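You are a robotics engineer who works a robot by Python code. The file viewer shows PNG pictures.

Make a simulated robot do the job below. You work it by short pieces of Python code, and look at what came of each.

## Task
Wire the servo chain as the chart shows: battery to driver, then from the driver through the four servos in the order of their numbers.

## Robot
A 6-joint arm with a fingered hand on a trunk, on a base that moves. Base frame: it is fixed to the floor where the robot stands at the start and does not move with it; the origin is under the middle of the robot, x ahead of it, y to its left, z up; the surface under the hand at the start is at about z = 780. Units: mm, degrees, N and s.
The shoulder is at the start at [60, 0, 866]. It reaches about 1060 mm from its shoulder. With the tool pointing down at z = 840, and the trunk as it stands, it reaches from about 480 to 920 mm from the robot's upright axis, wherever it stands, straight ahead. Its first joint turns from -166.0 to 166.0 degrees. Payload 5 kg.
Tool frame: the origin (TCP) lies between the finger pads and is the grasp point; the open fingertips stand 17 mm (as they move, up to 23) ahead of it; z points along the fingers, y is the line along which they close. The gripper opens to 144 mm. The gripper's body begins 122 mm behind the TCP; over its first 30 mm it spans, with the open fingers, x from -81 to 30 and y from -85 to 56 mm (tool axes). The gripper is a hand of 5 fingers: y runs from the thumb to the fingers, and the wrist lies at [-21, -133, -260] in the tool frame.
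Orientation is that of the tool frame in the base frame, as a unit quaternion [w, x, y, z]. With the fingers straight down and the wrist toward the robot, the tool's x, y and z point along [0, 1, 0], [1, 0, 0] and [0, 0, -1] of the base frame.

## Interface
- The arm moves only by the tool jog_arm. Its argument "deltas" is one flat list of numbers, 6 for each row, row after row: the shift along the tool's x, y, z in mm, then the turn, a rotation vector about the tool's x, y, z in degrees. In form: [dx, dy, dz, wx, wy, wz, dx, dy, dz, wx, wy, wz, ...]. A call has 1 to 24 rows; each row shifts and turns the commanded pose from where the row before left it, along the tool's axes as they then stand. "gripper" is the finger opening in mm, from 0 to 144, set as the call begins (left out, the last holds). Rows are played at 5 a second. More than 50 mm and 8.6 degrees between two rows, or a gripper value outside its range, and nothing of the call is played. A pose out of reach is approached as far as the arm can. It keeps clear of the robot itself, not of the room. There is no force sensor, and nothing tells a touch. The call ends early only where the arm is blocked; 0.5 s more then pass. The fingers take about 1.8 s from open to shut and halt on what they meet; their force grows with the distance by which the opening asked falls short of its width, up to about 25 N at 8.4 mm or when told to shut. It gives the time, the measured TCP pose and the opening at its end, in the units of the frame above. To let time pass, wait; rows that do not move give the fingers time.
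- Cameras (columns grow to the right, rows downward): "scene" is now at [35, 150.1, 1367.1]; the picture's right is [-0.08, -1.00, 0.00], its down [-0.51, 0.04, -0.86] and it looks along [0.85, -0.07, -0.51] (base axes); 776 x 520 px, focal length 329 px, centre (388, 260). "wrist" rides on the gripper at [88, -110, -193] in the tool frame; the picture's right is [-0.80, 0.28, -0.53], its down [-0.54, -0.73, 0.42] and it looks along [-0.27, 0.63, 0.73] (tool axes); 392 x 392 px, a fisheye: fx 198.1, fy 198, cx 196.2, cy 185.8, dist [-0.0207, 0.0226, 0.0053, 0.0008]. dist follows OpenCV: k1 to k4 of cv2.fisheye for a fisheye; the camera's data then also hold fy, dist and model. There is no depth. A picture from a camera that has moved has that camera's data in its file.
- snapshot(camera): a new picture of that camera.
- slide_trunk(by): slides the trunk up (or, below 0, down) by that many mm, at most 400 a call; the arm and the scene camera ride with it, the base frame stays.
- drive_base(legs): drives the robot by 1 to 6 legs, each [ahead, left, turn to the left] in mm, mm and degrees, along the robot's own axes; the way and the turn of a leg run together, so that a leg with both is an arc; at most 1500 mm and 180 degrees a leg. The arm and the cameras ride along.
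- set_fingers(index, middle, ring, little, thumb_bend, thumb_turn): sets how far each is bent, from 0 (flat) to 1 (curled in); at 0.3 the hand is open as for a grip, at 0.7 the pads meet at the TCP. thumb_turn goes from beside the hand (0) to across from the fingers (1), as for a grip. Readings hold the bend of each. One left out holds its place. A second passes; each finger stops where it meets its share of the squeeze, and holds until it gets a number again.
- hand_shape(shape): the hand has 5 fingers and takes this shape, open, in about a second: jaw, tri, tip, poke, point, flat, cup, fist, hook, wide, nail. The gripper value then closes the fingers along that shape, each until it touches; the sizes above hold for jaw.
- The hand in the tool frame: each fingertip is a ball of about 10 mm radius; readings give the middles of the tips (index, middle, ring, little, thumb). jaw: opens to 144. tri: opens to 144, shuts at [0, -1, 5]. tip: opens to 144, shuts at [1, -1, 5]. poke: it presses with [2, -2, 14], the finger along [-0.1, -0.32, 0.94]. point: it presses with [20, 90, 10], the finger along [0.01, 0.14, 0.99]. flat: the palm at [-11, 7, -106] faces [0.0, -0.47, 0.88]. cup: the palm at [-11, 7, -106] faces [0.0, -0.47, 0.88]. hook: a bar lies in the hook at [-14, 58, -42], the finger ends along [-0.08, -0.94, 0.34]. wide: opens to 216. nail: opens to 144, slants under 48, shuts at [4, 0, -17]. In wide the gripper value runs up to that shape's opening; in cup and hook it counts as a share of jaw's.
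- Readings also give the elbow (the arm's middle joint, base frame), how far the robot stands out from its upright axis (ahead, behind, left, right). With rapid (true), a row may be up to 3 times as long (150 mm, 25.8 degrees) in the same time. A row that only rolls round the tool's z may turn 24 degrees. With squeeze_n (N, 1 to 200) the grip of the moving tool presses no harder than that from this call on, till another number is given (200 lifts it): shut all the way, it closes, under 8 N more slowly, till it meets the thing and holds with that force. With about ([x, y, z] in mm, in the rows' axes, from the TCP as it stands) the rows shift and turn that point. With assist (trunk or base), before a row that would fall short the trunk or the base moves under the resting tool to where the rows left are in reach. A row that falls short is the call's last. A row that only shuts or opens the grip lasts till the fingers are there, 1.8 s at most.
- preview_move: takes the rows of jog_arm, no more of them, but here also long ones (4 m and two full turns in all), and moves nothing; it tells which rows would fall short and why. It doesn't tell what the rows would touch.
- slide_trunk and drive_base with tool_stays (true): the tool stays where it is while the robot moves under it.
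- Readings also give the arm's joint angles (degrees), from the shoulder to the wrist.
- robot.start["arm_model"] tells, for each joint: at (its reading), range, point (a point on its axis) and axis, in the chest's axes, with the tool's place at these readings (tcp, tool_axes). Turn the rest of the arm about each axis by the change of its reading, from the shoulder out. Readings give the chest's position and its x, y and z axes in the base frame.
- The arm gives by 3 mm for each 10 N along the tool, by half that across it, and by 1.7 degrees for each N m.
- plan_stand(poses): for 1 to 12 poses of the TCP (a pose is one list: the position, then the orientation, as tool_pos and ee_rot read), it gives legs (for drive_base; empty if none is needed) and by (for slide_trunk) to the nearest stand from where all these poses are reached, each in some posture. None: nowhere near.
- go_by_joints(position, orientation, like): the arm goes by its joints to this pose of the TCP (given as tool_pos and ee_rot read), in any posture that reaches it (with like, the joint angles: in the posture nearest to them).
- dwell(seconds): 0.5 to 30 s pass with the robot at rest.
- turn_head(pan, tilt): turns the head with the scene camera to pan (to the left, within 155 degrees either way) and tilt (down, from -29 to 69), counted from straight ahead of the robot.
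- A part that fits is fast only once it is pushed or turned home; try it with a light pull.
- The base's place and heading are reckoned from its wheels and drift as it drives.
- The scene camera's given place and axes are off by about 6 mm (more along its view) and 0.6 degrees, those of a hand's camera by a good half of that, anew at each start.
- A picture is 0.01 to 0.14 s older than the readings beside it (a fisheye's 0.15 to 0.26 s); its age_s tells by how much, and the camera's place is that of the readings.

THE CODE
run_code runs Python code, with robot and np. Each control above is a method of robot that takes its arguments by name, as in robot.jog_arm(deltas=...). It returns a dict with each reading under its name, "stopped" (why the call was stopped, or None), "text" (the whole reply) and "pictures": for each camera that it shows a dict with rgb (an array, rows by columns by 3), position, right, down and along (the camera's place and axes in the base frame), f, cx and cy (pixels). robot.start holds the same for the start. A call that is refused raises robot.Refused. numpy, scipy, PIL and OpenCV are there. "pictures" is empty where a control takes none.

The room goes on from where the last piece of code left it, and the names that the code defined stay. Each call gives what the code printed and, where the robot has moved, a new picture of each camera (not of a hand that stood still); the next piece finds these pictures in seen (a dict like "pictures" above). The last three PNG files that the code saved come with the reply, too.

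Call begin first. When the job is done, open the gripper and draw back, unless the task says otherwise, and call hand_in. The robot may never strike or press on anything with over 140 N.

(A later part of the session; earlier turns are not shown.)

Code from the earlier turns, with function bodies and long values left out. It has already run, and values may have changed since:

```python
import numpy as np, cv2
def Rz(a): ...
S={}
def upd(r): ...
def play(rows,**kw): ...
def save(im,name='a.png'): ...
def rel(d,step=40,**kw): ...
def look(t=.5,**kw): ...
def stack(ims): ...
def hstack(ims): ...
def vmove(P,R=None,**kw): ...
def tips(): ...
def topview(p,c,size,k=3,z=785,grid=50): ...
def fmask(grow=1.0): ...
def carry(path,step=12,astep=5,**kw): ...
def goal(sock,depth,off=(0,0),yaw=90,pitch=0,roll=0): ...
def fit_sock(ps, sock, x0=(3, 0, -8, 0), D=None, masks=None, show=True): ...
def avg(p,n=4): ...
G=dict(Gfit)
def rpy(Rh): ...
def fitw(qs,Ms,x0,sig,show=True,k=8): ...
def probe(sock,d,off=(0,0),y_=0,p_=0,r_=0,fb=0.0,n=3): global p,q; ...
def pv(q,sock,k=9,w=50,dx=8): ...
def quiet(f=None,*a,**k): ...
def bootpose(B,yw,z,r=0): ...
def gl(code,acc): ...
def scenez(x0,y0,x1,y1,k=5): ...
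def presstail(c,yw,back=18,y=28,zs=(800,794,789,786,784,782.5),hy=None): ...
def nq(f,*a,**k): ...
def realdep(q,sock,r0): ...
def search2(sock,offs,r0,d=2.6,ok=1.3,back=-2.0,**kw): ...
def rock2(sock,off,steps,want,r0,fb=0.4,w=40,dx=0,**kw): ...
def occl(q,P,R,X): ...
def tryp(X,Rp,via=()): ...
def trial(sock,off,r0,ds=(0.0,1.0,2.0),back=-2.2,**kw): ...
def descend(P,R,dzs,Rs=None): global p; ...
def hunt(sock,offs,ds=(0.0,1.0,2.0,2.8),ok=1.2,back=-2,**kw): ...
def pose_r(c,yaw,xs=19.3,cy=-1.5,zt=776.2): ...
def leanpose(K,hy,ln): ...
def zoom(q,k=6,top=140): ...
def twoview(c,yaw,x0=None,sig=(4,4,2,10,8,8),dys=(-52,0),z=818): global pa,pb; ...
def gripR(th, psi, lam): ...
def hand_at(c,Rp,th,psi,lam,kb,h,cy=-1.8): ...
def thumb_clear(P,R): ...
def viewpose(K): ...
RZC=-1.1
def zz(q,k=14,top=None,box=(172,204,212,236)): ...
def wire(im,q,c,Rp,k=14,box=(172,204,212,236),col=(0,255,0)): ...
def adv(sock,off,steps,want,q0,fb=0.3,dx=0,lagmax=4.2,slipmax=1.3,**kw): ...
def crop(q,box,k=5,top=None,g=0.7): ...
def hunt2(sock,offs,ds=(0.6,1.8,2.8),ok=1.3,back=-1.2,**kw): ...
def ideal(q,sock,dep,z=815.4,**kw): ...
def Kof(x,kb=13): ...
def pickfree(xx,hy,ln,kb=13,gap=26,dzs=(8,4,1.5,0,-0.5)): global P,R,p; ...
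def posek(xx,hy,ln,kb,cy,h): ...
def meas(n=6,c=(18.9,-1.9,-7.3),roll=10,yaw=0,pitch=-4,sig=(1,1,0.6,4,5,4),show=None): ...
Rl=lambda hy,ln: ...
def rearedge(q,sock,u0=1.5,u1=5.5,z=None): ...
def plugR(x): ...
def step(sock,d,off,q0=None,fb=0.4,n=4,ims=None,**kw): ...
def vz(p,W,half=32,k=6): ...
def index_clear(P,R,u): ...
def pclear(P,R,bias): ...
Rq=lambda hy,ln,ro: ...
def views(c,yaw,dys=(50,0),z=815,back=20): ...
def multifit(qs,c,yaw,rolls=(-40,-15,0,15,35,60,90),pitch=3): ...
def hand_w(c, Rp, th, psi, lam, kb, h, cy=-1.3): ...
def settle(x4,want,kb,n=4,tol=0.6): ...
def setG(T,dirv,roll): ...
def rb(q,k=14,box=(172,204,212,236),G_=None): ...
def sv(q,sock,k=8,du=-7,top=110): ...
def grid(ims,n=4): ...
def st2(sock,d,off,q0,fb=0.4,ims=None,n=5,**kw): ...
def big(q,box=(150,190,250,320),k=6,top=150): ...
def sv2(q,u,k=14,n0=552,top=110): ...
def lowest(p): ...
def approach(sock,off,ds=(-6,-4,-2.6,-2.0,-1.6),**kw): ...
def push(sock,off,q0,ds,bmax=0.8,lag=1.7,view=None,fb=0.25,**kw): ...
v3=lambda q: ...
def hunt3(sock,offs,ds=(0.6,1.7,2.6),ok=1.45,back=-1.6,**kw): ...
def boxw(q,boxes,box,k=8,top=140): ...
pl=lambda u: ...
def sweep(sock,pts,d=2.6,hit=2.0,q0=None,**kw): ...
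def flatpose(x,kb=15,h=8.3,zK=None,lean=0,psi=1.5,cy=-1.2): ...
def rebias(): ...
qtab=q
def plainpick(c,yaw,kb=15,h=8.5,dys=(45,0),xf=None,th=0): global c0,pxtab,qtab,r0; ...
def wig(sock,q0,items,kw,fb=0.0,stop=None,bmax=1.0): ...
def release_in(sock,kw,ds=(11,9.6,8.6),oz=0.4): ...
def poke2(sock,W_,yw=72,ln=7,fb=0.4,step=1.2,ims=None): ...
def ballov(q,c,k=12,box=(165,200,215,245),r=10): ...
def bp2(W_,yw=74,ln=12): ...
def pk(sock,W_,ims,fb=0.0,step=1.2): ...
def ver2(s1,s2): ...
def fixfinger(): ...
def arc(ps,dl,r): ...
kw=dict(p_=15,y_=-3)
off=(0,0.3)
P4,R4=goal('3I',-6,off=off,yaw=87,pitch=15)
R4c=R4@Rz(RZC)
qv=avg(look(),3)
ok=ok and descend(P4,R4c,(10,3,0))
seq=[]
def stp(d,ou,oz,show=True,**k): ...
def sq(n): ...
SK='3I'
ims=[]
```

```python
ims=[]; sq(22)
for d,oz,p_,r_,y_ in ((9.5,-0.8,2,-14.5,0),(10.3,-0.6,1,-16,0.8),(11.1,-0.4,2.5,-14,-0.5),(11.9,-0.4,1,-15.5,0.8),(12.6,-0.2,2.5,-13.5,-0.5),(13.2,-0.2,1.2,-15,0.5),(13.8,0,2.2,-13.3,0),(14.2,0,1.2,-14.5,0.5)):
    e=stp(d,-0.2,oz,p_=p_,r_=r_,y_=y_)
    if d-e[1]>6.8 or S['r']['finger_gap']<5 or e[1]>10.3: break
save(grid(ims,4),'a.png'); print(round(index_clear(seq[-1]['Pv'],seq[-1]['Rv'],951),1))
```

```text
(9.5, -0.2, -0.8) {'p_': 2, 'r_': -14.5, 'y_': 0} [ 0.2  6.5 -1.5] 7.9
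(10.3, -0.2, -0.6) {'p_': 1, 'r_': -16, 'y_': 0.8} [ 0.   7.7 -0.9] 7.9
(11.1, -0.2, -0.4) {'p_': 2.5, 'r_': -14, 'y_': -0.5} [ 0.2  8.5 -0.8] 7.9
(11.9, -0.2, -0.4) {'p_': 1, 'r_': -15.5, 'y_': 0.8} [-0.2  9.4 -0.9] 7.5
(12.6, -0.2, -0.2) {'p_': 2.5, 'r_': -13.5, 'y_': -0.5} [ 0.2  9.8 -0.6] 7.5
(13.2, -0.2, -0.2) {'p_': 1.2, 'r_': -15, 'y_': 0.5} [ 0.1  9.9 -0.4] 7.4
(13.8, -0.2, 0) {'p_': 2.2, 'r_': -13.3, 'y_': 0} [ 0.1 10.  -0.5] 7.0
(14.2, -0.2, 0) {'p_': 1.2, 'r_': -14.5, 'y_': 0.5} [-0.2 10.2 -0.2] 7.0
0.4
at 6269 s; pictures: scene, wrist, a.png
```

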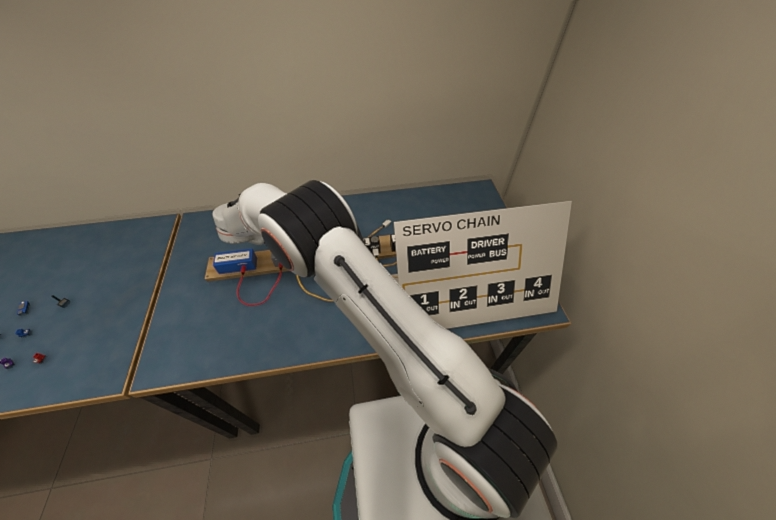

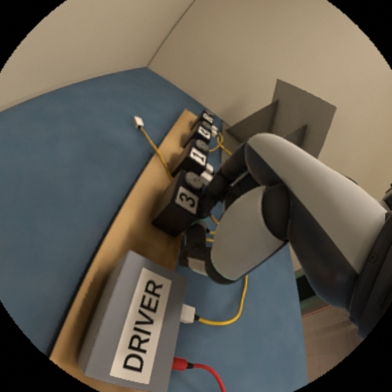

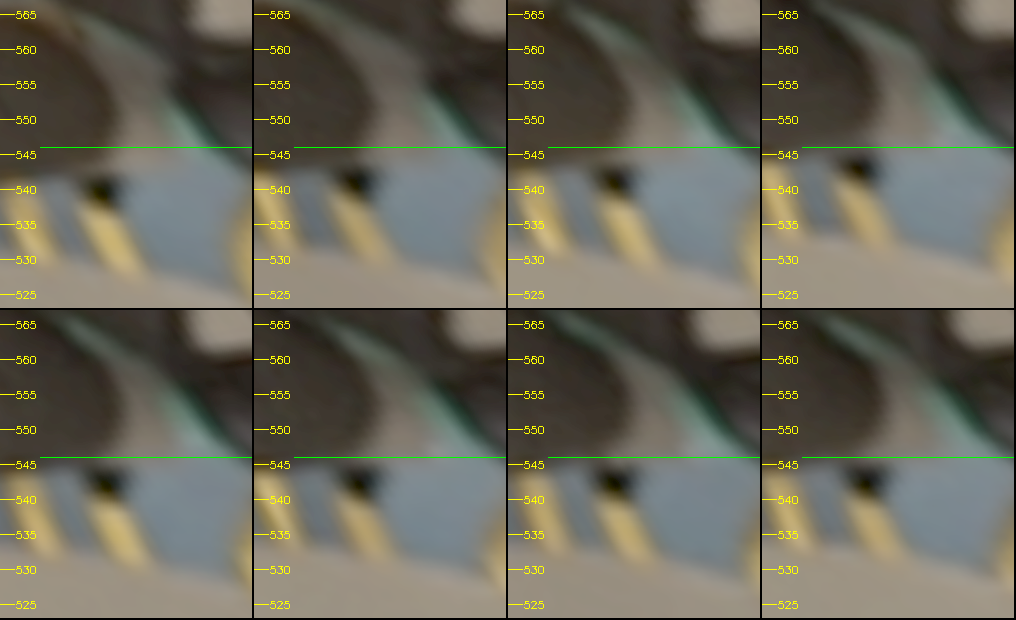

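```python
ims=[]
for d in (12.6,11.3,10.6): stp(d,-0.2,-0.1,False,p_=1.5,r_=-14.5)
with quiet():
    sq(6); P0,R0=S['cmd']; P0=P0+S['bias']; play([[0]*6]*2,gripper=12.5,squeeze_n=6)
    vmove(P0+[-1.5,0,0.6],R0,step=1.5); play([[0]*6]*3,gripper=17.5,squeeze_n=6); vmove(P0+[-2.8,0,1.5],R0,step=1.5)
    ims.append(pv(avg(look(),2),'3I',dx=8,w=50,k=6)); vmove(P0+[-2.8,0,7],R0,step=1.5); ims.append(pv(avg(look(),2),'3I',dx=8,w=50,k=6))
    vmove(P0+[-2.8,0,16],R0,step=3); vmove(P0+[-3,0,36],R0,step=8); vmove(np.array([985,590,888.]),Rl(110,0),step=15,astep=6); play([[0]*6],gripper=23,squeeze_n=200); rebias()
    vmove(np.array([1013,600,885.]),Rl(135,0),step=15,astep=7); pa=avg(look(),3); vmove(np.array([1061,590,888.]),Rl(112,0),step=20,astep=7); pb=avg(look(),3)
for sk in ('3I','3O'): fit_sock([pa,pb],sk,x0=(7,0,0,0),masks=[fmask(2)]*2,show=False)
ims+= [pv(pa,'3I',dx=15,w=66,k=6)]; save(hstack(ims),'b.png')
with quiet(): ok=carry([(np.array([1090,670,890.]),Rl(70,0))],step=25,astep=7); rebias()
qa=avg(look(),3); save(topview(qa,(1120,690),(160,140),k=5,z=783,grid=20),'a.png')
xC=np.array([1138,705,783.1,28,0,0]); P,R=hand_at(xC[:3],plugR(xC),0,1,3,15,8.5,-1.2); print(ok, pclear(P,R,S['bias']))
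```

```text
(12.6, -0.2, -0.1) {'p_': 1.5, 'r_': -14.5} [-0.1  9.6 -0.2] 7.0
(11.3, -0.2, -0.1) {'p_': 1.5, 'r_': -14.5} [-0.1  9.3 -0.3] 7.0
(10.6, -0.2, -0.1) {'p_': 1.5, 'r_': -14.5} [-0.1  9.2 -0.3] 7.1
3I depth 6.84 yaw 0.3 pitch -1.3 roll 2.1 off -0.18 0.08
3O depth 4.22 yaw 6.0 pitch -7.6 roll 2.0 off 0.10 0.32
True (np.float64(32.5), {'board': (14, 'knuckles'), 'wall': (-15, 'cam'), 'chart': (-22, 'fore')})
at 6290 s; pictures: scene, wrist, b.png, a.png
```

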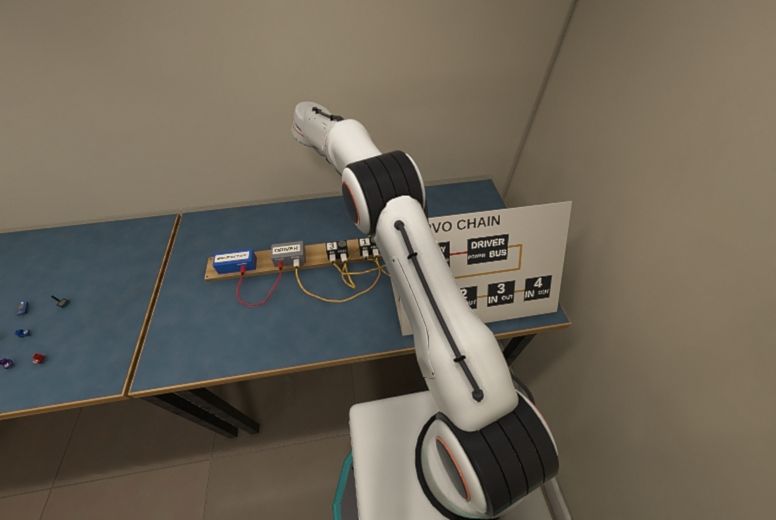

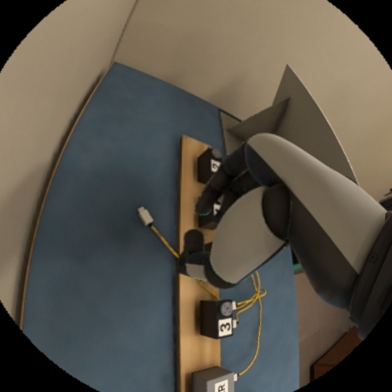

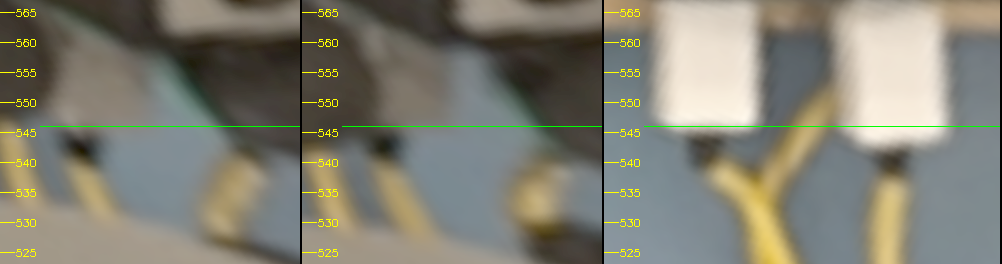

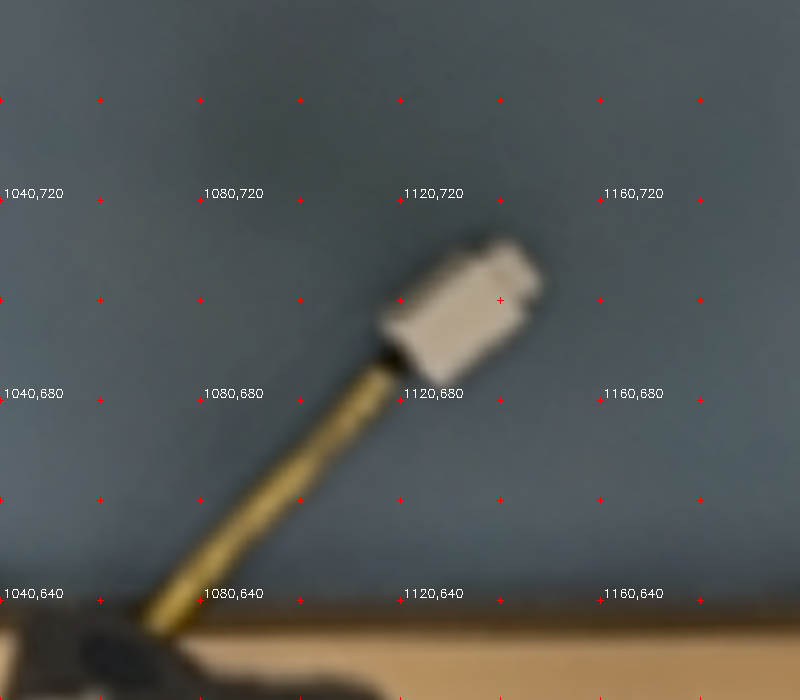

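```python
x,_=fitw([qa],[fmask(2)],(1138,702,783.1,42,0,0),(4,4,0.1,6,1,4)); xC=x.copy(); xC[4]=xC[5]=0
K0=Kof(xC,14)
for hy,lam in ((45,3),(55,3),(65,3),(75,3),(85,3),(60,-10),(70,-10),(180,0),(195,0),(210,0)):
    R=plugR([0,0,0,hy,0,0])@gripR(0,1,lam); P=K0-R@np.array([3.7,-1.2,-8.5]); print(hy,lam,pclear(P,R,S['bias']))
```

```text
[1138.98  703.43  783.1    39.14   -0.02   -2.36] cost 126.4 463
45 3 (np.float64(17.5), {'board': (9, 'knuckles'), 'wall': (-14, 'cam'), 'chart': (-20, 'fore')})
55 3 (np.float64(7.9), {'board': (10, 'knuckles'), 'wall': (-10, 'cam'), 'chart': (-16, 'fore')})
65 3 (np.float64(0.0), {'board': (11, 'knuckles'), 'wall': (-1, 'cam'), 'chart': (11, 'fore')})
75 3 (np.float64(0.0), {'board': (13, 'knuckles'), 'wall': (10, 'cam')})
85 3 (np.float64(0.0), {'board': (15, 'knuckles')})
60 -10 (np.float64(0.0), {'board': (-2, 'knuckles')})
70 -10 (np.float64(0.0), {'board': (-1, 'knuckles')})
180 0 (np.float64(0.0), {})
195 0 (np.float64(0.0), {})
210 0 (np.float64(0.0), {})
at 6290 s; pictures: none, as the robot has not moved
```

```python
K0=Kof(xC,12); K0[2]=783.1
R=plugR([0,0,0,73,0,0])@gripR(0,1,2); P=K0-R@np.array([3.7,-1.2,-8.0])
with quiet(): vmove(P+[0,0,60],R@Rz(RZC),step=20,astep=6,gripper=29,squeeze_n=200); rebias(); vmove(P+[0,0,22],R@Rz(RZC),step=12); rebias()
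ok=descend(P,R@Rz(RZC),(10,3,0.3))
if ok:
    R2=plugR([0,0,0,100,0,0])@gripR(0,1,2); K1=K0+[-22,18,0]; P2=K1-R2@np.array([3.7,-1.2,-8.0]); print(pclear(P2,R2,S['bias']))
    with quiet():
        play([[0]*6],gripper=0,squeeze_n=7); g1=S['r']['finger_gap']; vmove(P+[0,0,5],R@Rz(RZC),step=3); vmove(P2+[0,0,5],R2@Rz(RZC),step=6,astep=5); rebias(); vmove(P2+[0,0,0.8],R2@Rz(RZC),step=2.5)
        play([[0]*6]*3,gripper=26,squeeze_n=20); vmove(P2+[0,0,20],R2@Rz(RZC),step=5)
    qa=avg(rebias(),3); print(g1)
    best=None
    for yw in (98,80):
        c_=K1+12*np.array([np.cos(np.radians(yw)),np.sin(np.radians(yw)),0]); x,ims=fitw([qa],[fmask(2)],(c_[0],c_[1],783.1,yw,0,0),(5,5,0.1,10,1,6)); x,ims=fitw([qa],[fmask(2)],x,(4,4,0.1,8,1,6))
        if best is None: best=x; save(stack(ims),'f.png')
    xC2=best; save(topview(qa,K1[:2],(90,80),k=7,z=783,grid=20),'a.png')
```

```text
10 [ 0.17 -0.07 -0.45] [-0.2  -0.15 -1.16] 2 26.5
3 [-0.17 -0.18 -1.15] [-0.28 -0.1  -1.26] 2 26.5
0.3 [ 0.14 -0.44  0.  ] [-0.18 -0.15 -1.31] 2 26.5
(np.float64(0.0), {})
11.8
[1105.68  725.57  783.15   99.79    0.58   -0.07] cost 153.7 524
[1105.64  725.62  783.2    99.54    0.95    0.07] cost 152.7 524
[1105.67  725.59  783.14   99.78    0.59   -0.25] cost 158.2 524
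[1105.65  725.62  783.19   99.54    0.96    0.03] cost 152.8 524
at 6306 s; pictures: scene, wrist, f.png, a.png
```

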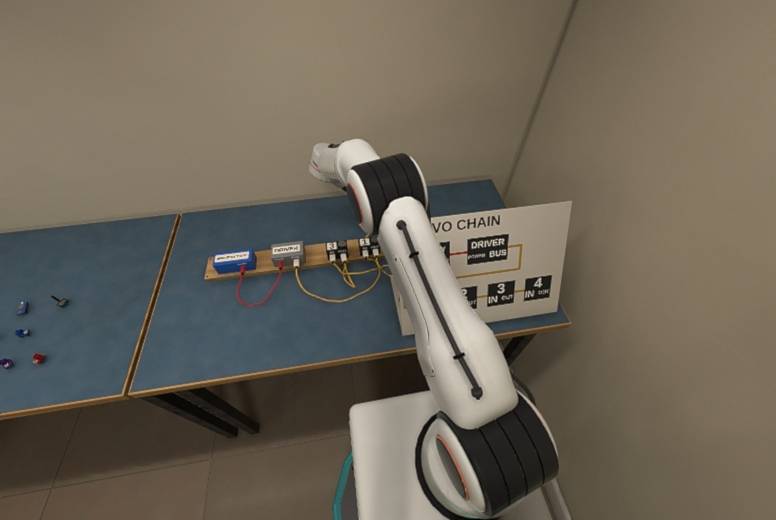

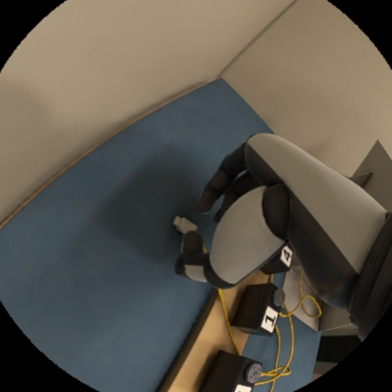

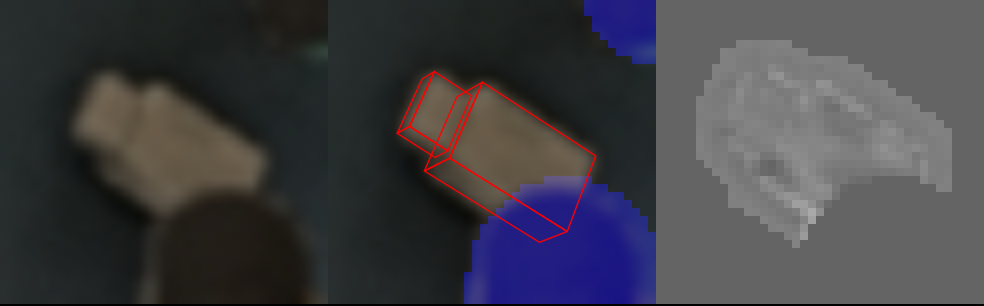

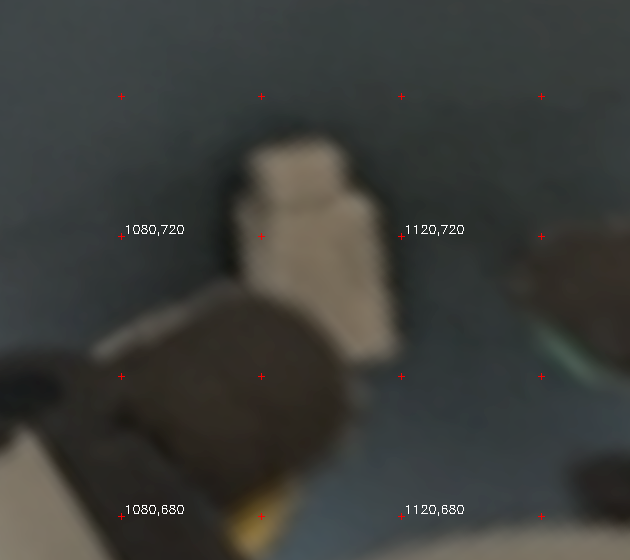

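```python
xx=xC2.copy(); xx[4]=xx[5]=0
ok=plainpick(None,None,xf=xx,kb=14)
if ok:
    Tt=G['T'].copy(); rr=rpy(G['R']); setG(Tt+[0.05,-0.3,0.15],G['R'][:,0],0.5*rr[0])
    P4,R4=goal('4I',-6,off=(0,-0.1),yaw=89,pitch=8); R4c=R4@Rz(RZC)
    path=[(np.array([1085,695,850.]),Rl(95,0)),(np.array([1022,635,868.]),Rl(90,0)),(np.array([1018,560,866.]),Rl(90,4)),(np.array([1040,535,852.]),Rl(90,8)),(np.array([1095,538,848.]),R4c),(P4+[0,1,30],R4c)]
    pcs=[pclear(P_,R_,S['bias']) for P_,R_ in path]; print(pcs)
    ok=all(a<1 and min([v[0] for k,v in b.items() if k!='board']+[30])>=4 and b.get('board',(30,))[0]>=-6 for a,b in pcs)
    if ok:
        with quiet():
            for i,(P_,R_) in enumerate(path):
                vmove(P_,R_,step=13,astep=5)
                if i in (1,3): rebias()
        rebias(); ok=descend(P4,R4c,(22,14)); qv=avg(look(),4); print(tips())
        save(hstack([zz(qtab),zz(qv,top=110)]),'a.png')
print(ok)
```

```text
18 [ 0.02 -0.19 -1.06] [-0.31 -0.29 -1.2 ] 1 23.4
9 [-0.49 -1.22 -0.29] [-0.31 -0.33 -1.15] 1 23.4
[1105.68  725.1   783.14   99.8     0.04   -0.07] cost 151.9 570
5 [-0.17  1.02  1.39] [-0.3  -0.48 -0.97] 1 23.4
2.5 [ 0.21 -0.11  0.15] [-0.34 -0.37 -1.  ] 1 23.4
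1 [ 0.27 -0.32  0.15] [-0.37 -0.35 -0.93] 1 23.4
0 [-0.09  0.34  0.8 ] [-0.4  -0.39 -0.99] 1 23.7
[1105.71  726.25  783.15   99.91    0.72   -0.72] cost 232.9 615
K [ 4.4 -0.9 -8. ] [ 0.5 -1.  -2.7]
([4.9, 14.1, -17.3], [2.9, -16.4, -18.2], 10.1)
[1104.72  725.27  783.18  101.61    1.38   -2.18] cost 105.8 397
T [ 25.77  -1.8  -10.5 ] rpy [ 2.1  0.6 -2.1]
  hand [ 0.31  0.72  0.3   1.25 -1.53 -0.99] tip [ 26.03  -2.16 -11.39] px [181.58 214.93] [186.56 218.25] rms 4.2 con 58
  hand [ 0.86  1.19  0.7   0.73 -4.63  0.97] tip [ 26.44  -3.46 -12.98] px [181.57 215.26] [186.47 218.5 ] rms 4.5 con 58
   c [ 19.49  -3.24 -12.16] rpy [ 1.4  1.6 -6.7] gap 9.3 ([5.5, 12.9, -16.2], [2.9, -16.4, -18.2], 9.3) Pv [1110.   707.5  792.5] 1
[(np.float64(0.0), {}), (np.float64(0.0), {}), (np.float64(0.0), {}), (np.float64(0.0), {}), (np.float64(0.0), {}), (np.float64(0.0), {'board': (24, 'knuckles')})]
22 [ 1.07 -1.01 -0.21] [-0.28 -0.26 -0.86] 3 9.3
14 [ 0.35 -0.28  0.02] [-0.3  -0.24 -0.88] 3 9.3
([5.5, 12.9, -16.2], [2.9, -16.4, -18.2], 9.3)
True
at 6336 s; pictures: scene, wrist, f.png, a.png
```

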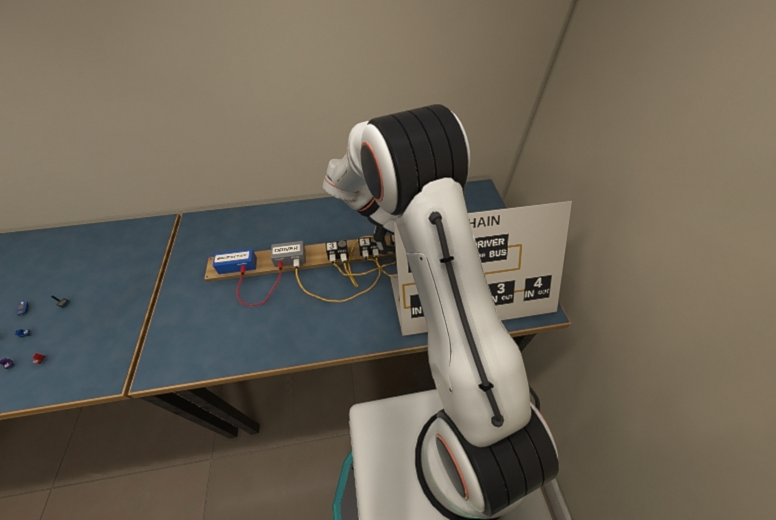

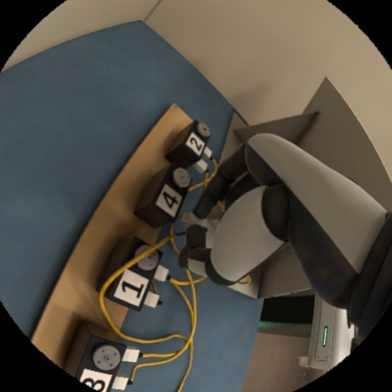

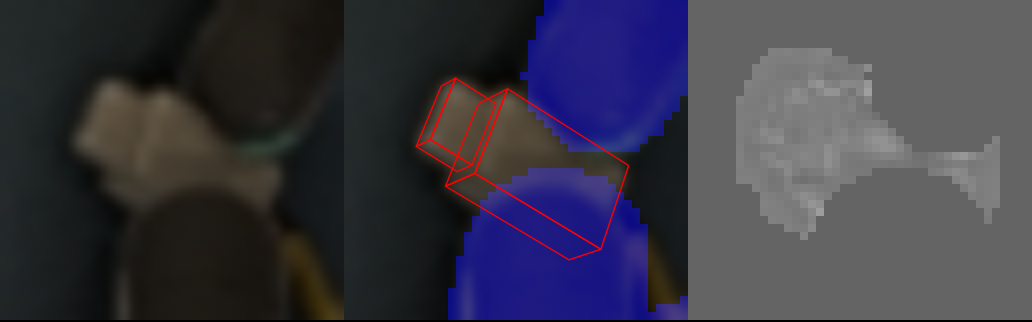

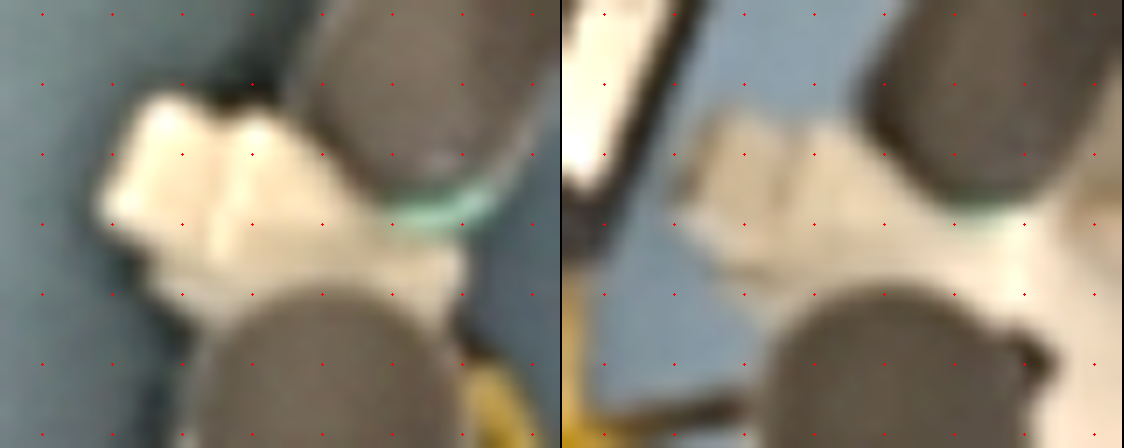

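```python
setG((25.0,-1.65,-8.9),(1,-0.02,-0.015),0); SK='4I'; ims=[]
kw=dict(p_=10,y_=-2); off=(0,0.2); S['off']=off; S['kw']=kw
P4,R4=goal('4I',-5,off=off,yaw=88,pitch=10); R4c=R4@Rz(RZC)
ok=descend(P4,R4c,(7,2,0)); seq=[]; ref=avg(look(),2); WBOOT=(203,225,211,234)
if ok:
    q0=approach('4I',off,ds=(-3.2,-1.8),**kw)
    real,q=wig('4I',q0,[(0,0,0.2),(1.5,0,0.3),(2.7,0,0.5),(3.0,0,0.6,dict(r_=1.5)),(3.4,0,0.4,dict(r_=-1.5,p_=8))],kw,bmax=1.3,stop=2.3)
    if real>1.3:
        real,q=wig('4I',q0,[(3.9,0,0.1,dict(r_=1,p_=6,y_=-1)),(4.3,0,-0.1,dict(r_=-1,p_=3.5,y_=0)),(4.7,0,-0.2,dict(r_=0.5,p_=1.5,y_=0))],kw,bmax=1.8)
    save(hstack([pv(q0,'4I',dx=0,w=36,k=9),pv(q,'4I',dx=0,w=36,k=9)]),'a.png')
```

```text
7 [-0.51 -0.43  0.23] [-0.24 -0.06 -1.11] 3 9.3
2 [ 0.14 -0.37 -0.46] [-0.22 -0.18 -1.09] 3 9.3
0 [0.42 0.37 0.82] [-0.31 -0.09 -1.09] 3 9.3
at [ 0.1  -1.94  0.13]
(0, 0, 0.2) [ 0.  -0.2 -0.1] b [ 0.4  -0.07] real -0.5 ([3.6, 14.3, -15.3], [2.9, -16.4, -18.2], 9.2)
(1.5, 0, 0.3) [0.8 1.3 0.2] b [0.85 0.12] real 0.4 ([4.0, 12.5, -16.5], [2.0, -15.6, -17.6], 9.1)
(2.7, 0, 0.5) [0.8 1.4 0.2] b [0.86 0.09] real 0.5 ([4.0, 12.5, -16.5], [2.0, -15.6, -17.6], 9.1)
(3.0, 0, 0.6, {'r_': 1.5}) [0.8 1.8 0.5] b [1.27 0.15] real 0.5 ([4.0, 12.5, -16.5], [2.0, -15.6, -17.6], 9.1)
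(3.4, 0, 0.4, {'r_': -1.5, 'p_': 8}) [0.6 2.4 0.1] b [2.19 0.71] real -0.2 ([3.7, 14.2, -16.3], [2.0, -15.6, -17.6], 9.0)
at 6348 s; pictures: scene, wrist, b.png, a.png
```

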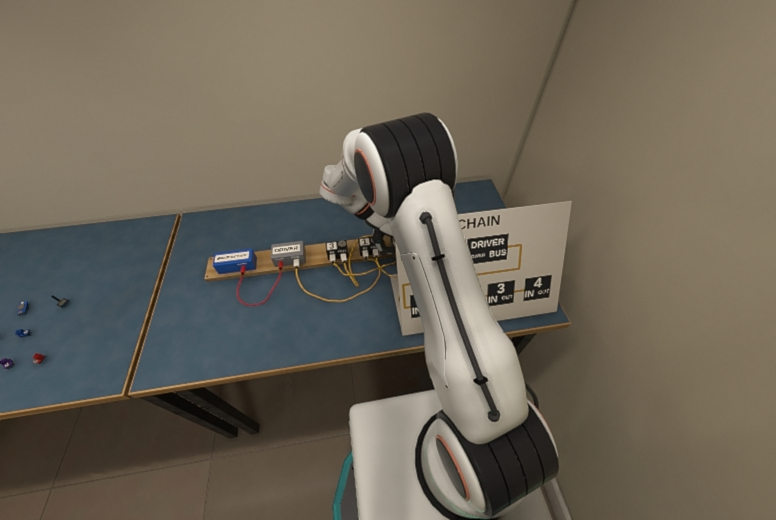

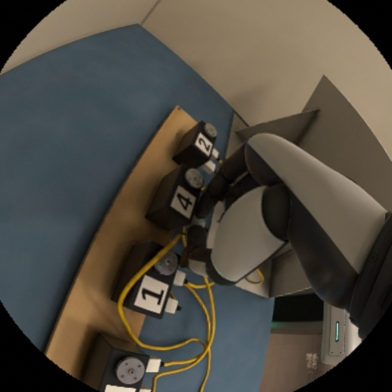

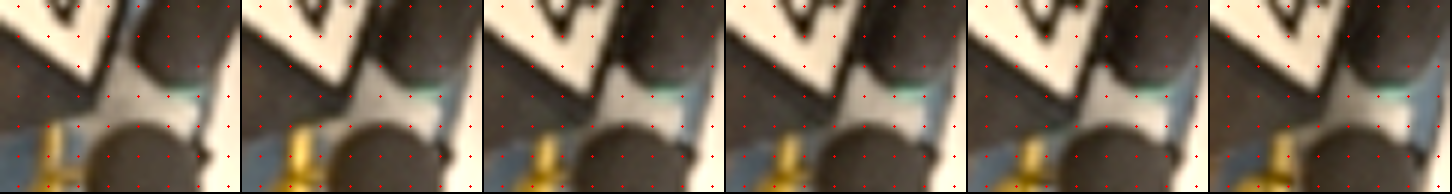

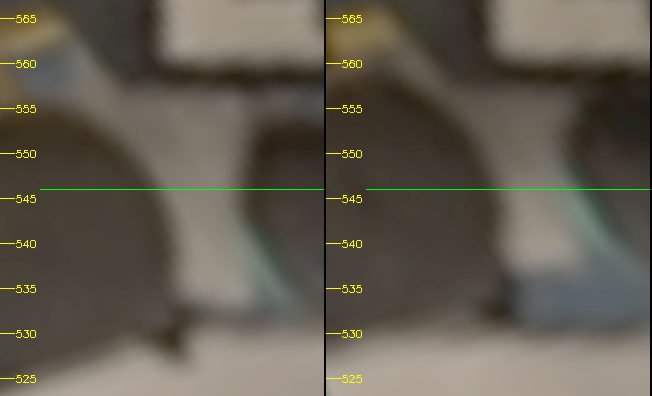

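```python
ims=[]
stp(3.9,-0.3,0.2,False,p_=6,y_=-1,r_=1); stp(4.3,-0.3,0,p_=3.5,r_=-1); stp(4.7,-0.3,-0.2,p_=1.5,r_=1); sq(13)
stp(5.4,-0.3,-0.3,p_=0.5,r_=-1); e=stp(6.2,-0.3,-0.3,p_=0.5,r_=1)
if e[1]>3.6:
    sq(20); stp(7.3,-0.3,-0.3,p_=1,r_=-1); stp(8.4,-0.3,-0.2,p_=0,r_=0.8)
save(grid(ims,3),'a.png')
```

```text
(3.9, -0.3, 0.2) {'p_': 6, 'y_': -1, 'r_': 1} [ 0.5  3.2 -0.5] 9.1
(4.3, -0.3, 0) {'p_': 3.5, 'r_': -1} [ 0.1  3.2 -0.3] 9.1
(4.7, -0.3, -0.2) {'p_': 1.5, 'r_': 1} [ 0.6  3.6 -0.4] 9.1
(5.4, -0.3, -0.3) {'p_': 0.5, 'r_': -1} [0.6 4.2 0.1] 7.9
(6.2, -0.3, -0.3) {'p_': 0.5, 'r_': 1} [ 0.3  4.4 -0.6] 7.9
(7.3, -0.3, -0.3) {'p_': 1, 'r_': -1} [ 0.2  4.8 -0.6] 7.5
(8.4, -0.3, -0.2) {'p_': 0, 'r_': 0.8} [ 0.7  5.1 -0.2] 7.5
at 6358 s; pictures: scene, wrist, a.png
```

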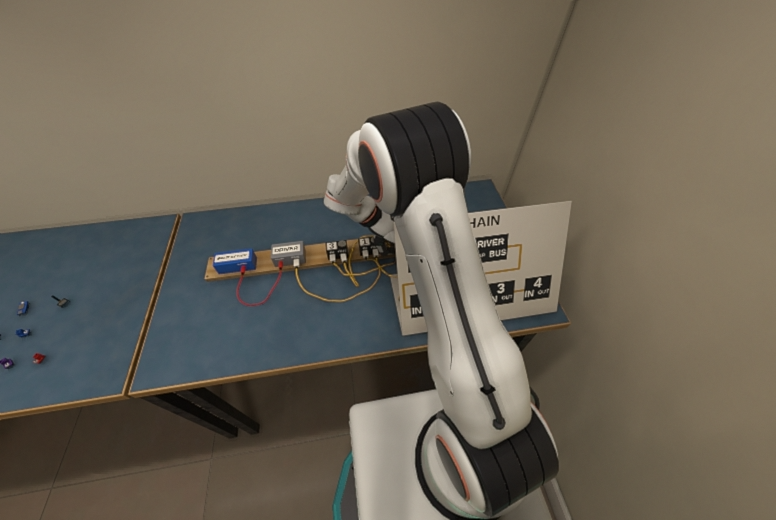

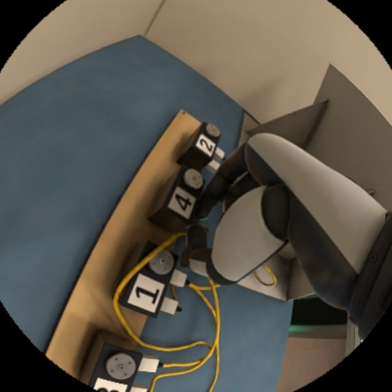

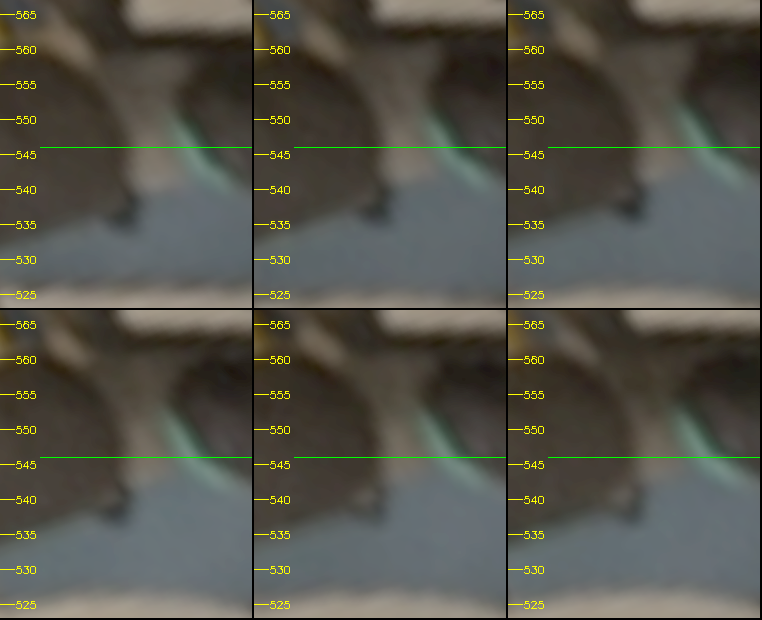

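```python
ims=[]; sq(22); last=0
for d,p_,r_,y_ in ((9.3,1,-0.8,0),(10.1,-0.3,0.8,-0.8),(10.9,1,-0.8,0.5),(11.6,-0.3,0.8,-0.8),(12.2,0.8,-0.6,0.3),(12.7,0,0.3,-0.3)):
    e=stp(d,-1.0,-0.4,p_=p_,r_=r_,y_=y_)
    if d-e[1]>6.3 or S['r']['finger_gap']<5 or e[1]>10: break
save(grid(ims,3),'a.png')
```

```text
(9.3, -1.0, -0.4) {'p_': 1, 'r_': -0.8, 'y_': 0} [ 0.3  7.2 -0.4] 7.6
(10.1, -1.0, -0.4) {'p_': -0.3, 'r_': 0.8, 'y_': -0.8} [ 0.6  7.9 -0.6] 7.1
(10.9, -1.0, -0.4) {'p_': 1, 'r_': -0.8, 'y_': 0.5} [ 0.2  8.5 -0.2] 7.0
(11.6, -1.0, -0.4) {'p_': -0.3, 'r_': 0.8, 'y_': -0.8} [ 0.3  8.6 -0.3] 7.1
(12.2, -1.0, -0.4) {'p_': 0.8, 'r_': -0.6, 'y_': 0.3} [-0.   8.7 -0.3] 7.1
(12.7, -1.0, -0.4) {'p_': 0, 'r_': 0.3, 'y_': -0.3} [ 0.1  8.8 -0.3] 7.1
at 6365 s; pictures: scene, wrist, a.png
```

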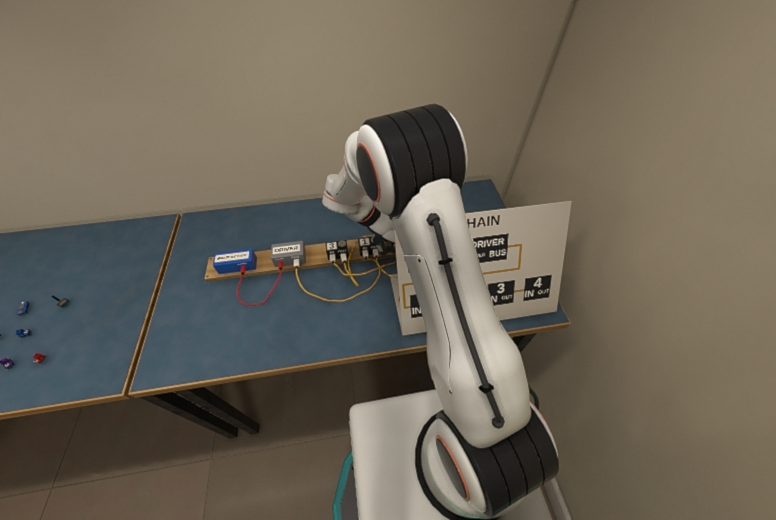

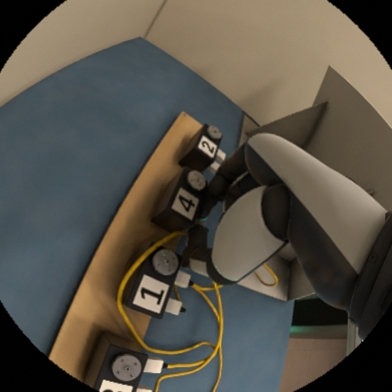

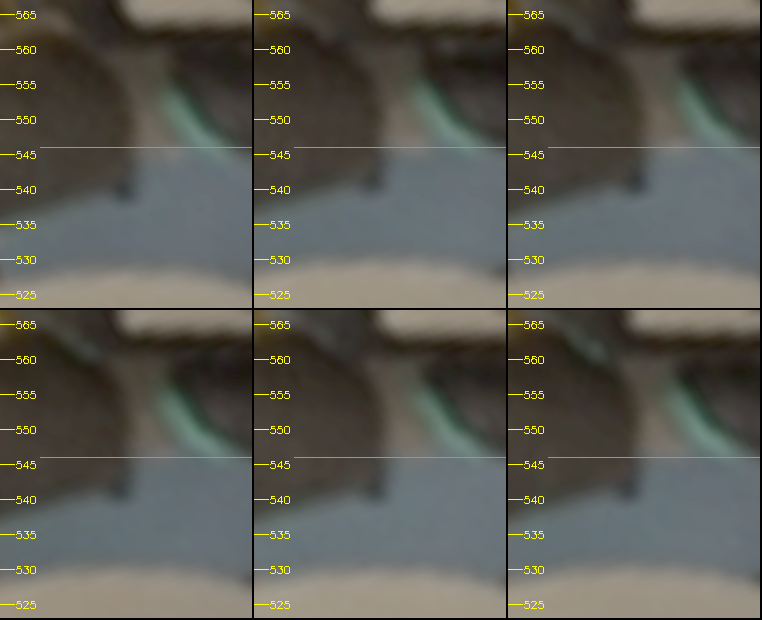

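```python
ims=[]
for d in (11,9.6): stp(d,-0.5,-0.4,False,p_=0.3,r_=0)
with quiet():
    sq(6); P0,R0=S['cmd']; P0=P0+S['bias']; play([[0]*6]*3,gripper=18,squeeze_n=6)
    vmove(P0+[0,0,7],R0,step=2); vmove(P0+[0,2,30],R0,step=7); vmove(np.array([1150,585,890.]),Rl(100,0),step=15,astep=6); play([[0]*6],gripper=23,squeeze_n=200); rebias()
    vmove(np.array([1203,600,888.]),Rl(135,0),step=20,astep=8); p4=avg(look(),2)
    vmove(np.array([1065,590,892.]),Rl(112,0),step=30,astep=8); pb=avg(look(),2); vmove(np.array([1020,600,888.]),Rl(140,0),step=20,astep=8); pa=avg(look(),2)
fit_sock([p4],'4I',x0=(7,0,0,0),masks=[fmask(2)],show=False)
x3=fit_sock([pa,pb],'3O',x0=(5,4,-5,0),masks=[fmask(2)]*2,show=False)[2]
save(hstack([pv(p4,'4I',dx=15,w=66,k=6),pv(pa,'3I',dx=15,w=66,k=6),pv(pb,'3I',dx=15,w=66,k=6)]),'b.png')
L_=34-x3[0]; ub=981+L_*np.sin(np.radians(x3[1])); zb=815.6+L_*np.sin(np.radians(x3[2])); nb=568-L_; print('boot',round(ub,1),round(nb,1),round(zb,1))
with quiet(): vmove(np.array([990,545,890.]),Rl(85,8),step=20,astep=8)
fixfinger(); PKO=(80,12)
with quiet(): vmove(*bp2((ub+2,520,845),*PKO),step=14,astep=5); rebias()
for W1 in ((ub+2,519,824),(ub+2,520,zb+0.5),(ub+2,nb-13.5,zb)): e=pk('3O',W1,ims,fb=0.6,step=3.5)
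save(grid(ims,3),'a.png')
```

```text
(11, -0.5, -0.4) {'p_': 0.3, 'r_': 0} [ 0.   8.7 -0.3] 7.1
(9.6, -0.5, -0.4) {'p_': 0.3, 'r_': 0} [-0.1  8.5 -0.3] 7.1
4I depth 6.46 yaw -2.0 pitch -1.6 roll 3.9 off -0.71 0.23
3O depth 4.09 yaw 4.0 pitch -6.4 roll 0.7 off 0.19 0.70
boot 983.1 538.1 812.3
[985.1 519.  824. ] err [-0.  -0.8  0.1] f [8.1, 13.2, 7.2] 6
[985.1 520.  812.8] err [-0.2 -0.8  1.6] f [9.1, 12.2, 7.5] 6
[985.1 524.6 812.3] err [ 0.5 -1.1  1.3] f [8.8, 13.6, 7.6] 6
at 6392 s; pictures: scene, wrist, b.png, a.png
```

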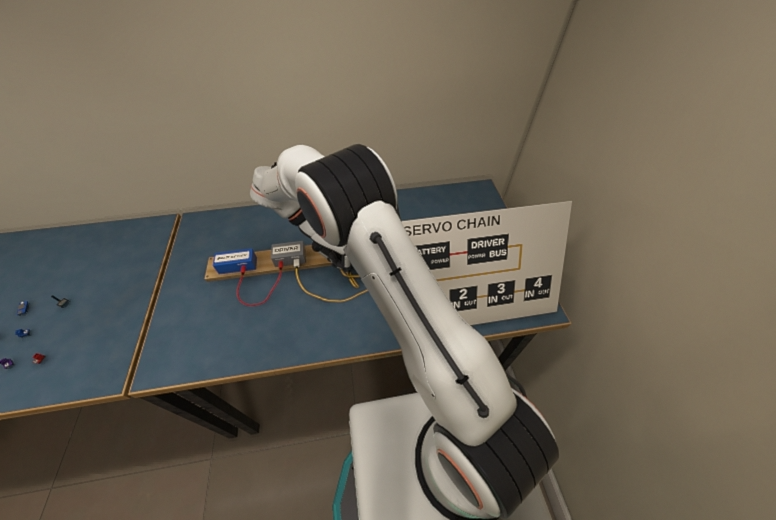

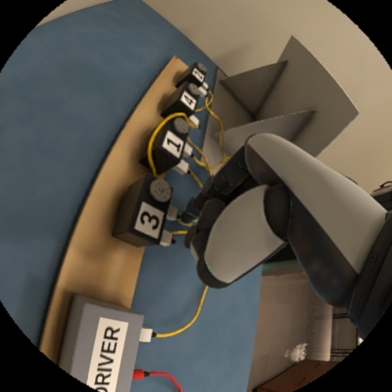

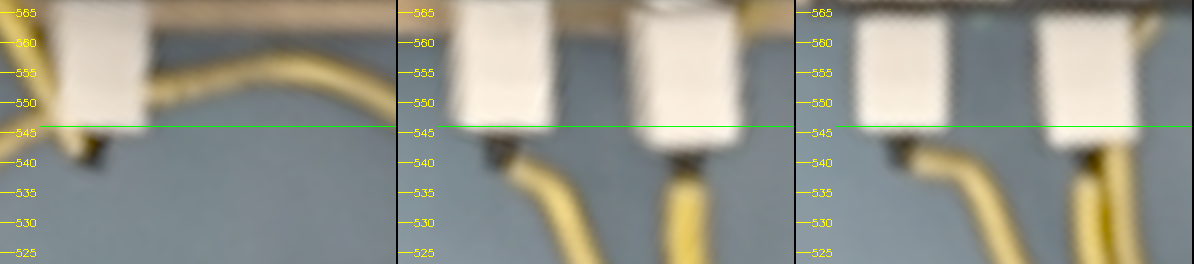

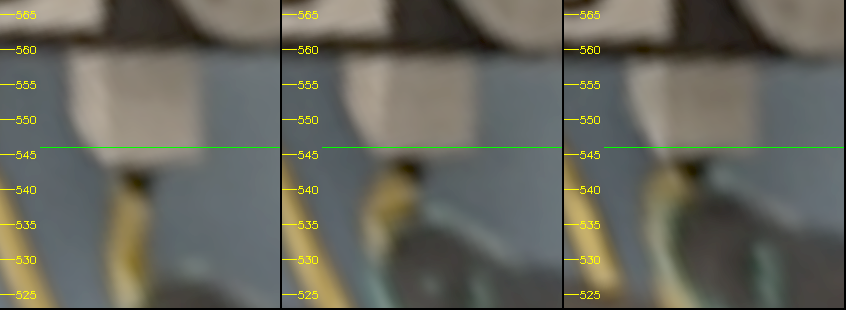

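```python
ims=[]
with quiet(): vmove(*bp2((985,518.5,812.5),*PKO),step=4)
upd(robot.set_fingers(index=0.715)); fs=[]
for dz in (0.6,-0.6):
    with quiet(): rel((0,0,dz),step=2)
    fs.append(S['r']['fingertips'][0])
print(fs); f=np.array(fs[-1]); BC2=np.array([9.9,f[1]+0.7,4.8+0.45*(f[1]-6.7)])
for W1 in ((984,520,811),(984,524.5,811),(984,527.5,811.2)): e=pk('3O',W1,ims,fb=0.6 if W1[1]<526 else 0,step=2)
save(hstack(ims+[ballov(avg(look(),2),BC2,k=7)[:308]]),'a.png'); print(BC2)
```

```text
[[8.8, 13.6, 7.6], [8.8, 13.6, 7.6]]
[984 520 811] err [-0.3 -0.5 -0.4] f [8.8, 13.6, 7.6] 7
[984.  524.5 811. ] err [-0.4 -1.9  0.6] f [8.8, 13.6, 7.6] 7
[984.  527.5 811.2] err [ 0.2 -2.1 -0. ] f [8.8, 13.6, 7.6] 7
[ 9.9   14.3    7.905]
at 6400 s; pictures: scene, wrist, a.png
```

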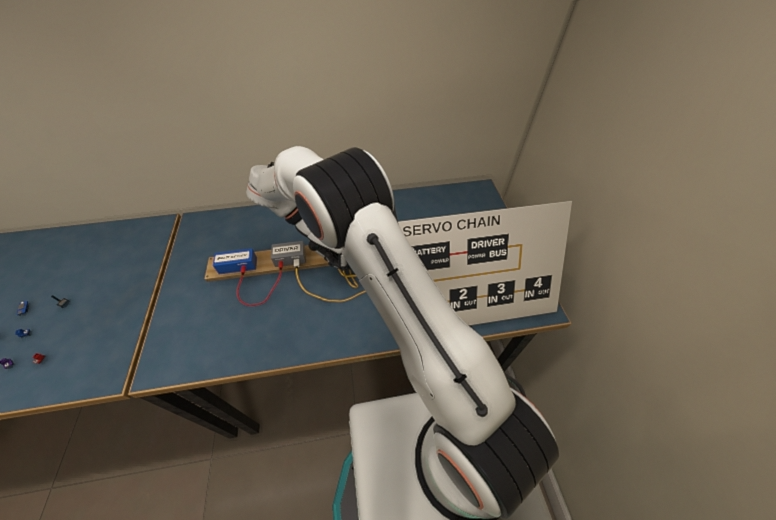

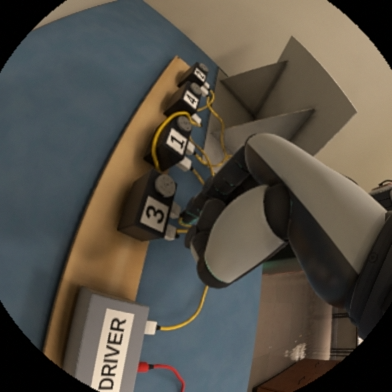

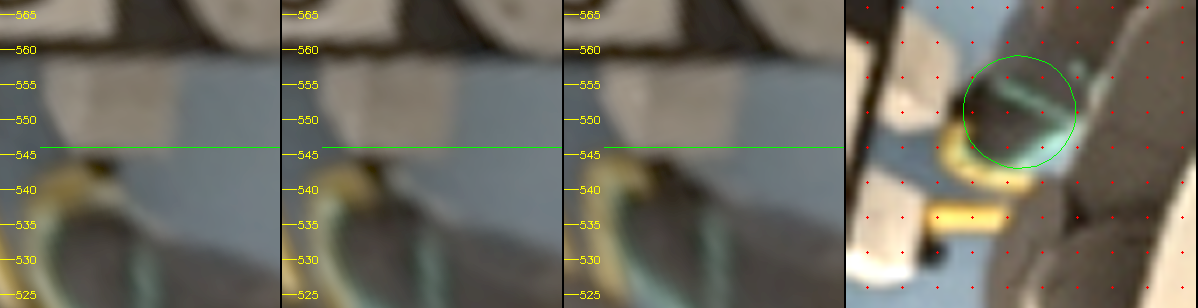

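```python
ims=[]; zs=[]
with quiet(): vmove(*bp2((984,519,811),*PKO),step=6); vmove(*bp2((977.5,519,811),*PKO),step=4)
for W1 in ((977.5,526,811),(977.7,529.3,811.2),(978.5,531.2,812),(979.6,532.6,813.2)):
    e=pk('3O',W1,ims,step=2); zs.append(ballov(avg(look(),1),BC2,k=6))
    if e[1]<-5.5: break
save(hstack(ims),'a.png'); save(hstack(zs),'b.png')
```

```text
[977.5 526.  811. ] err [ 0.1 -2.  -0.7] f [8.8, 13.6, 7.6] 7
[977.7 529.3 811.2] err [-0.3 -3.  -1. ] f [8.8, 13.6, 7.6] 7
[978.5 531.2 812. ] err [-0.5 -4.  -1.9] f [7.8, 12.6, 8.0] 7
[979.6 532.6 813.2] err [ 0.4 -4.1 -1.1] f [8.2, 13.7, 8.6] 7
at 6409 s; pictures: scene, wrist, a.png, b.png
```

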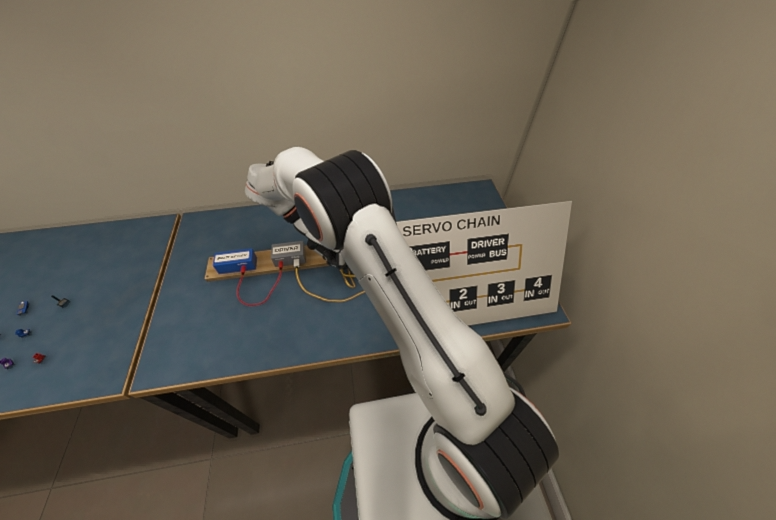

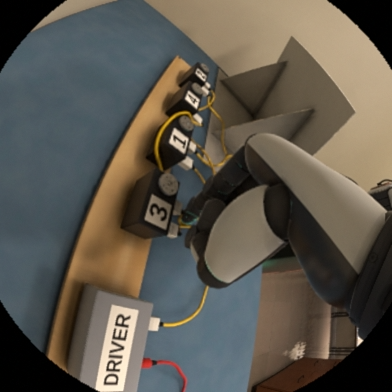

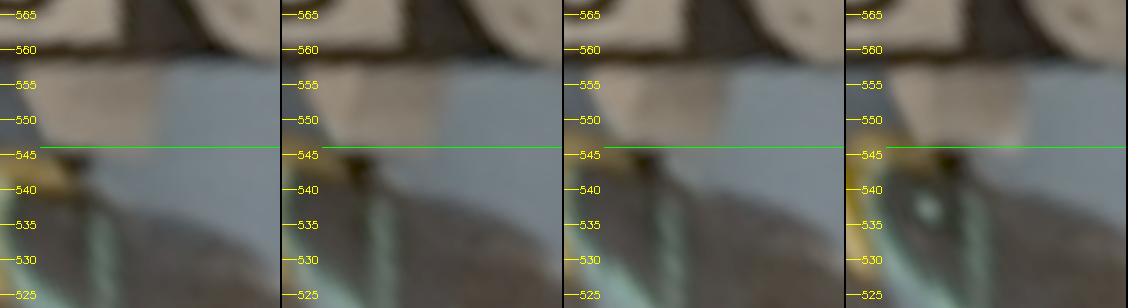

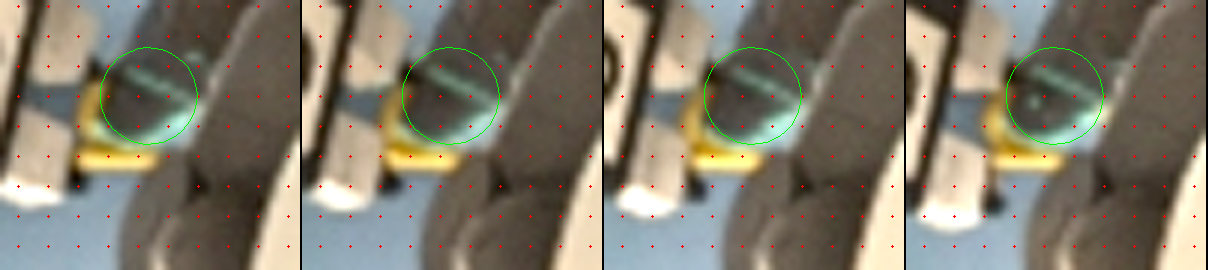

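```python
ims=[]
for W1 in ((979.9,533.5,814.6),(980.1,534.6,816),(980.2,536,817),(980.2,537.3,817.4),(980.2,538.5,817.2)):
    e=pk('3O',W1,ims,step=1.5)
    if e[1]<-7.6: break
Wl=W1; save(hstack(ims),'a.png')
```

```text
[979.9 533.5 814.6] err [ 0.2 -4.3 -1.5] f [8.5, 16.1, 9.6] 7
[980.1 534.6 816. ] err [ 0.  -5.  -1.5] f [9.1, 17.1, 9.2] 7
[980.2 536.  817. ] err [-1.1 -5.1 -1.4] f [7.6, 17.1, 9.0] 7
[980.2 537.3 817.4] err [-1.1 -6.1 -1.7] f [7.6, 17.1, 9.0] 7
[980.2 538.5 817.2] err [-1.  -6.9 -1.6] f [7.6, 17.1, 9.0] 7
at 6414 s; pictures: scene, wrist, a.png
```

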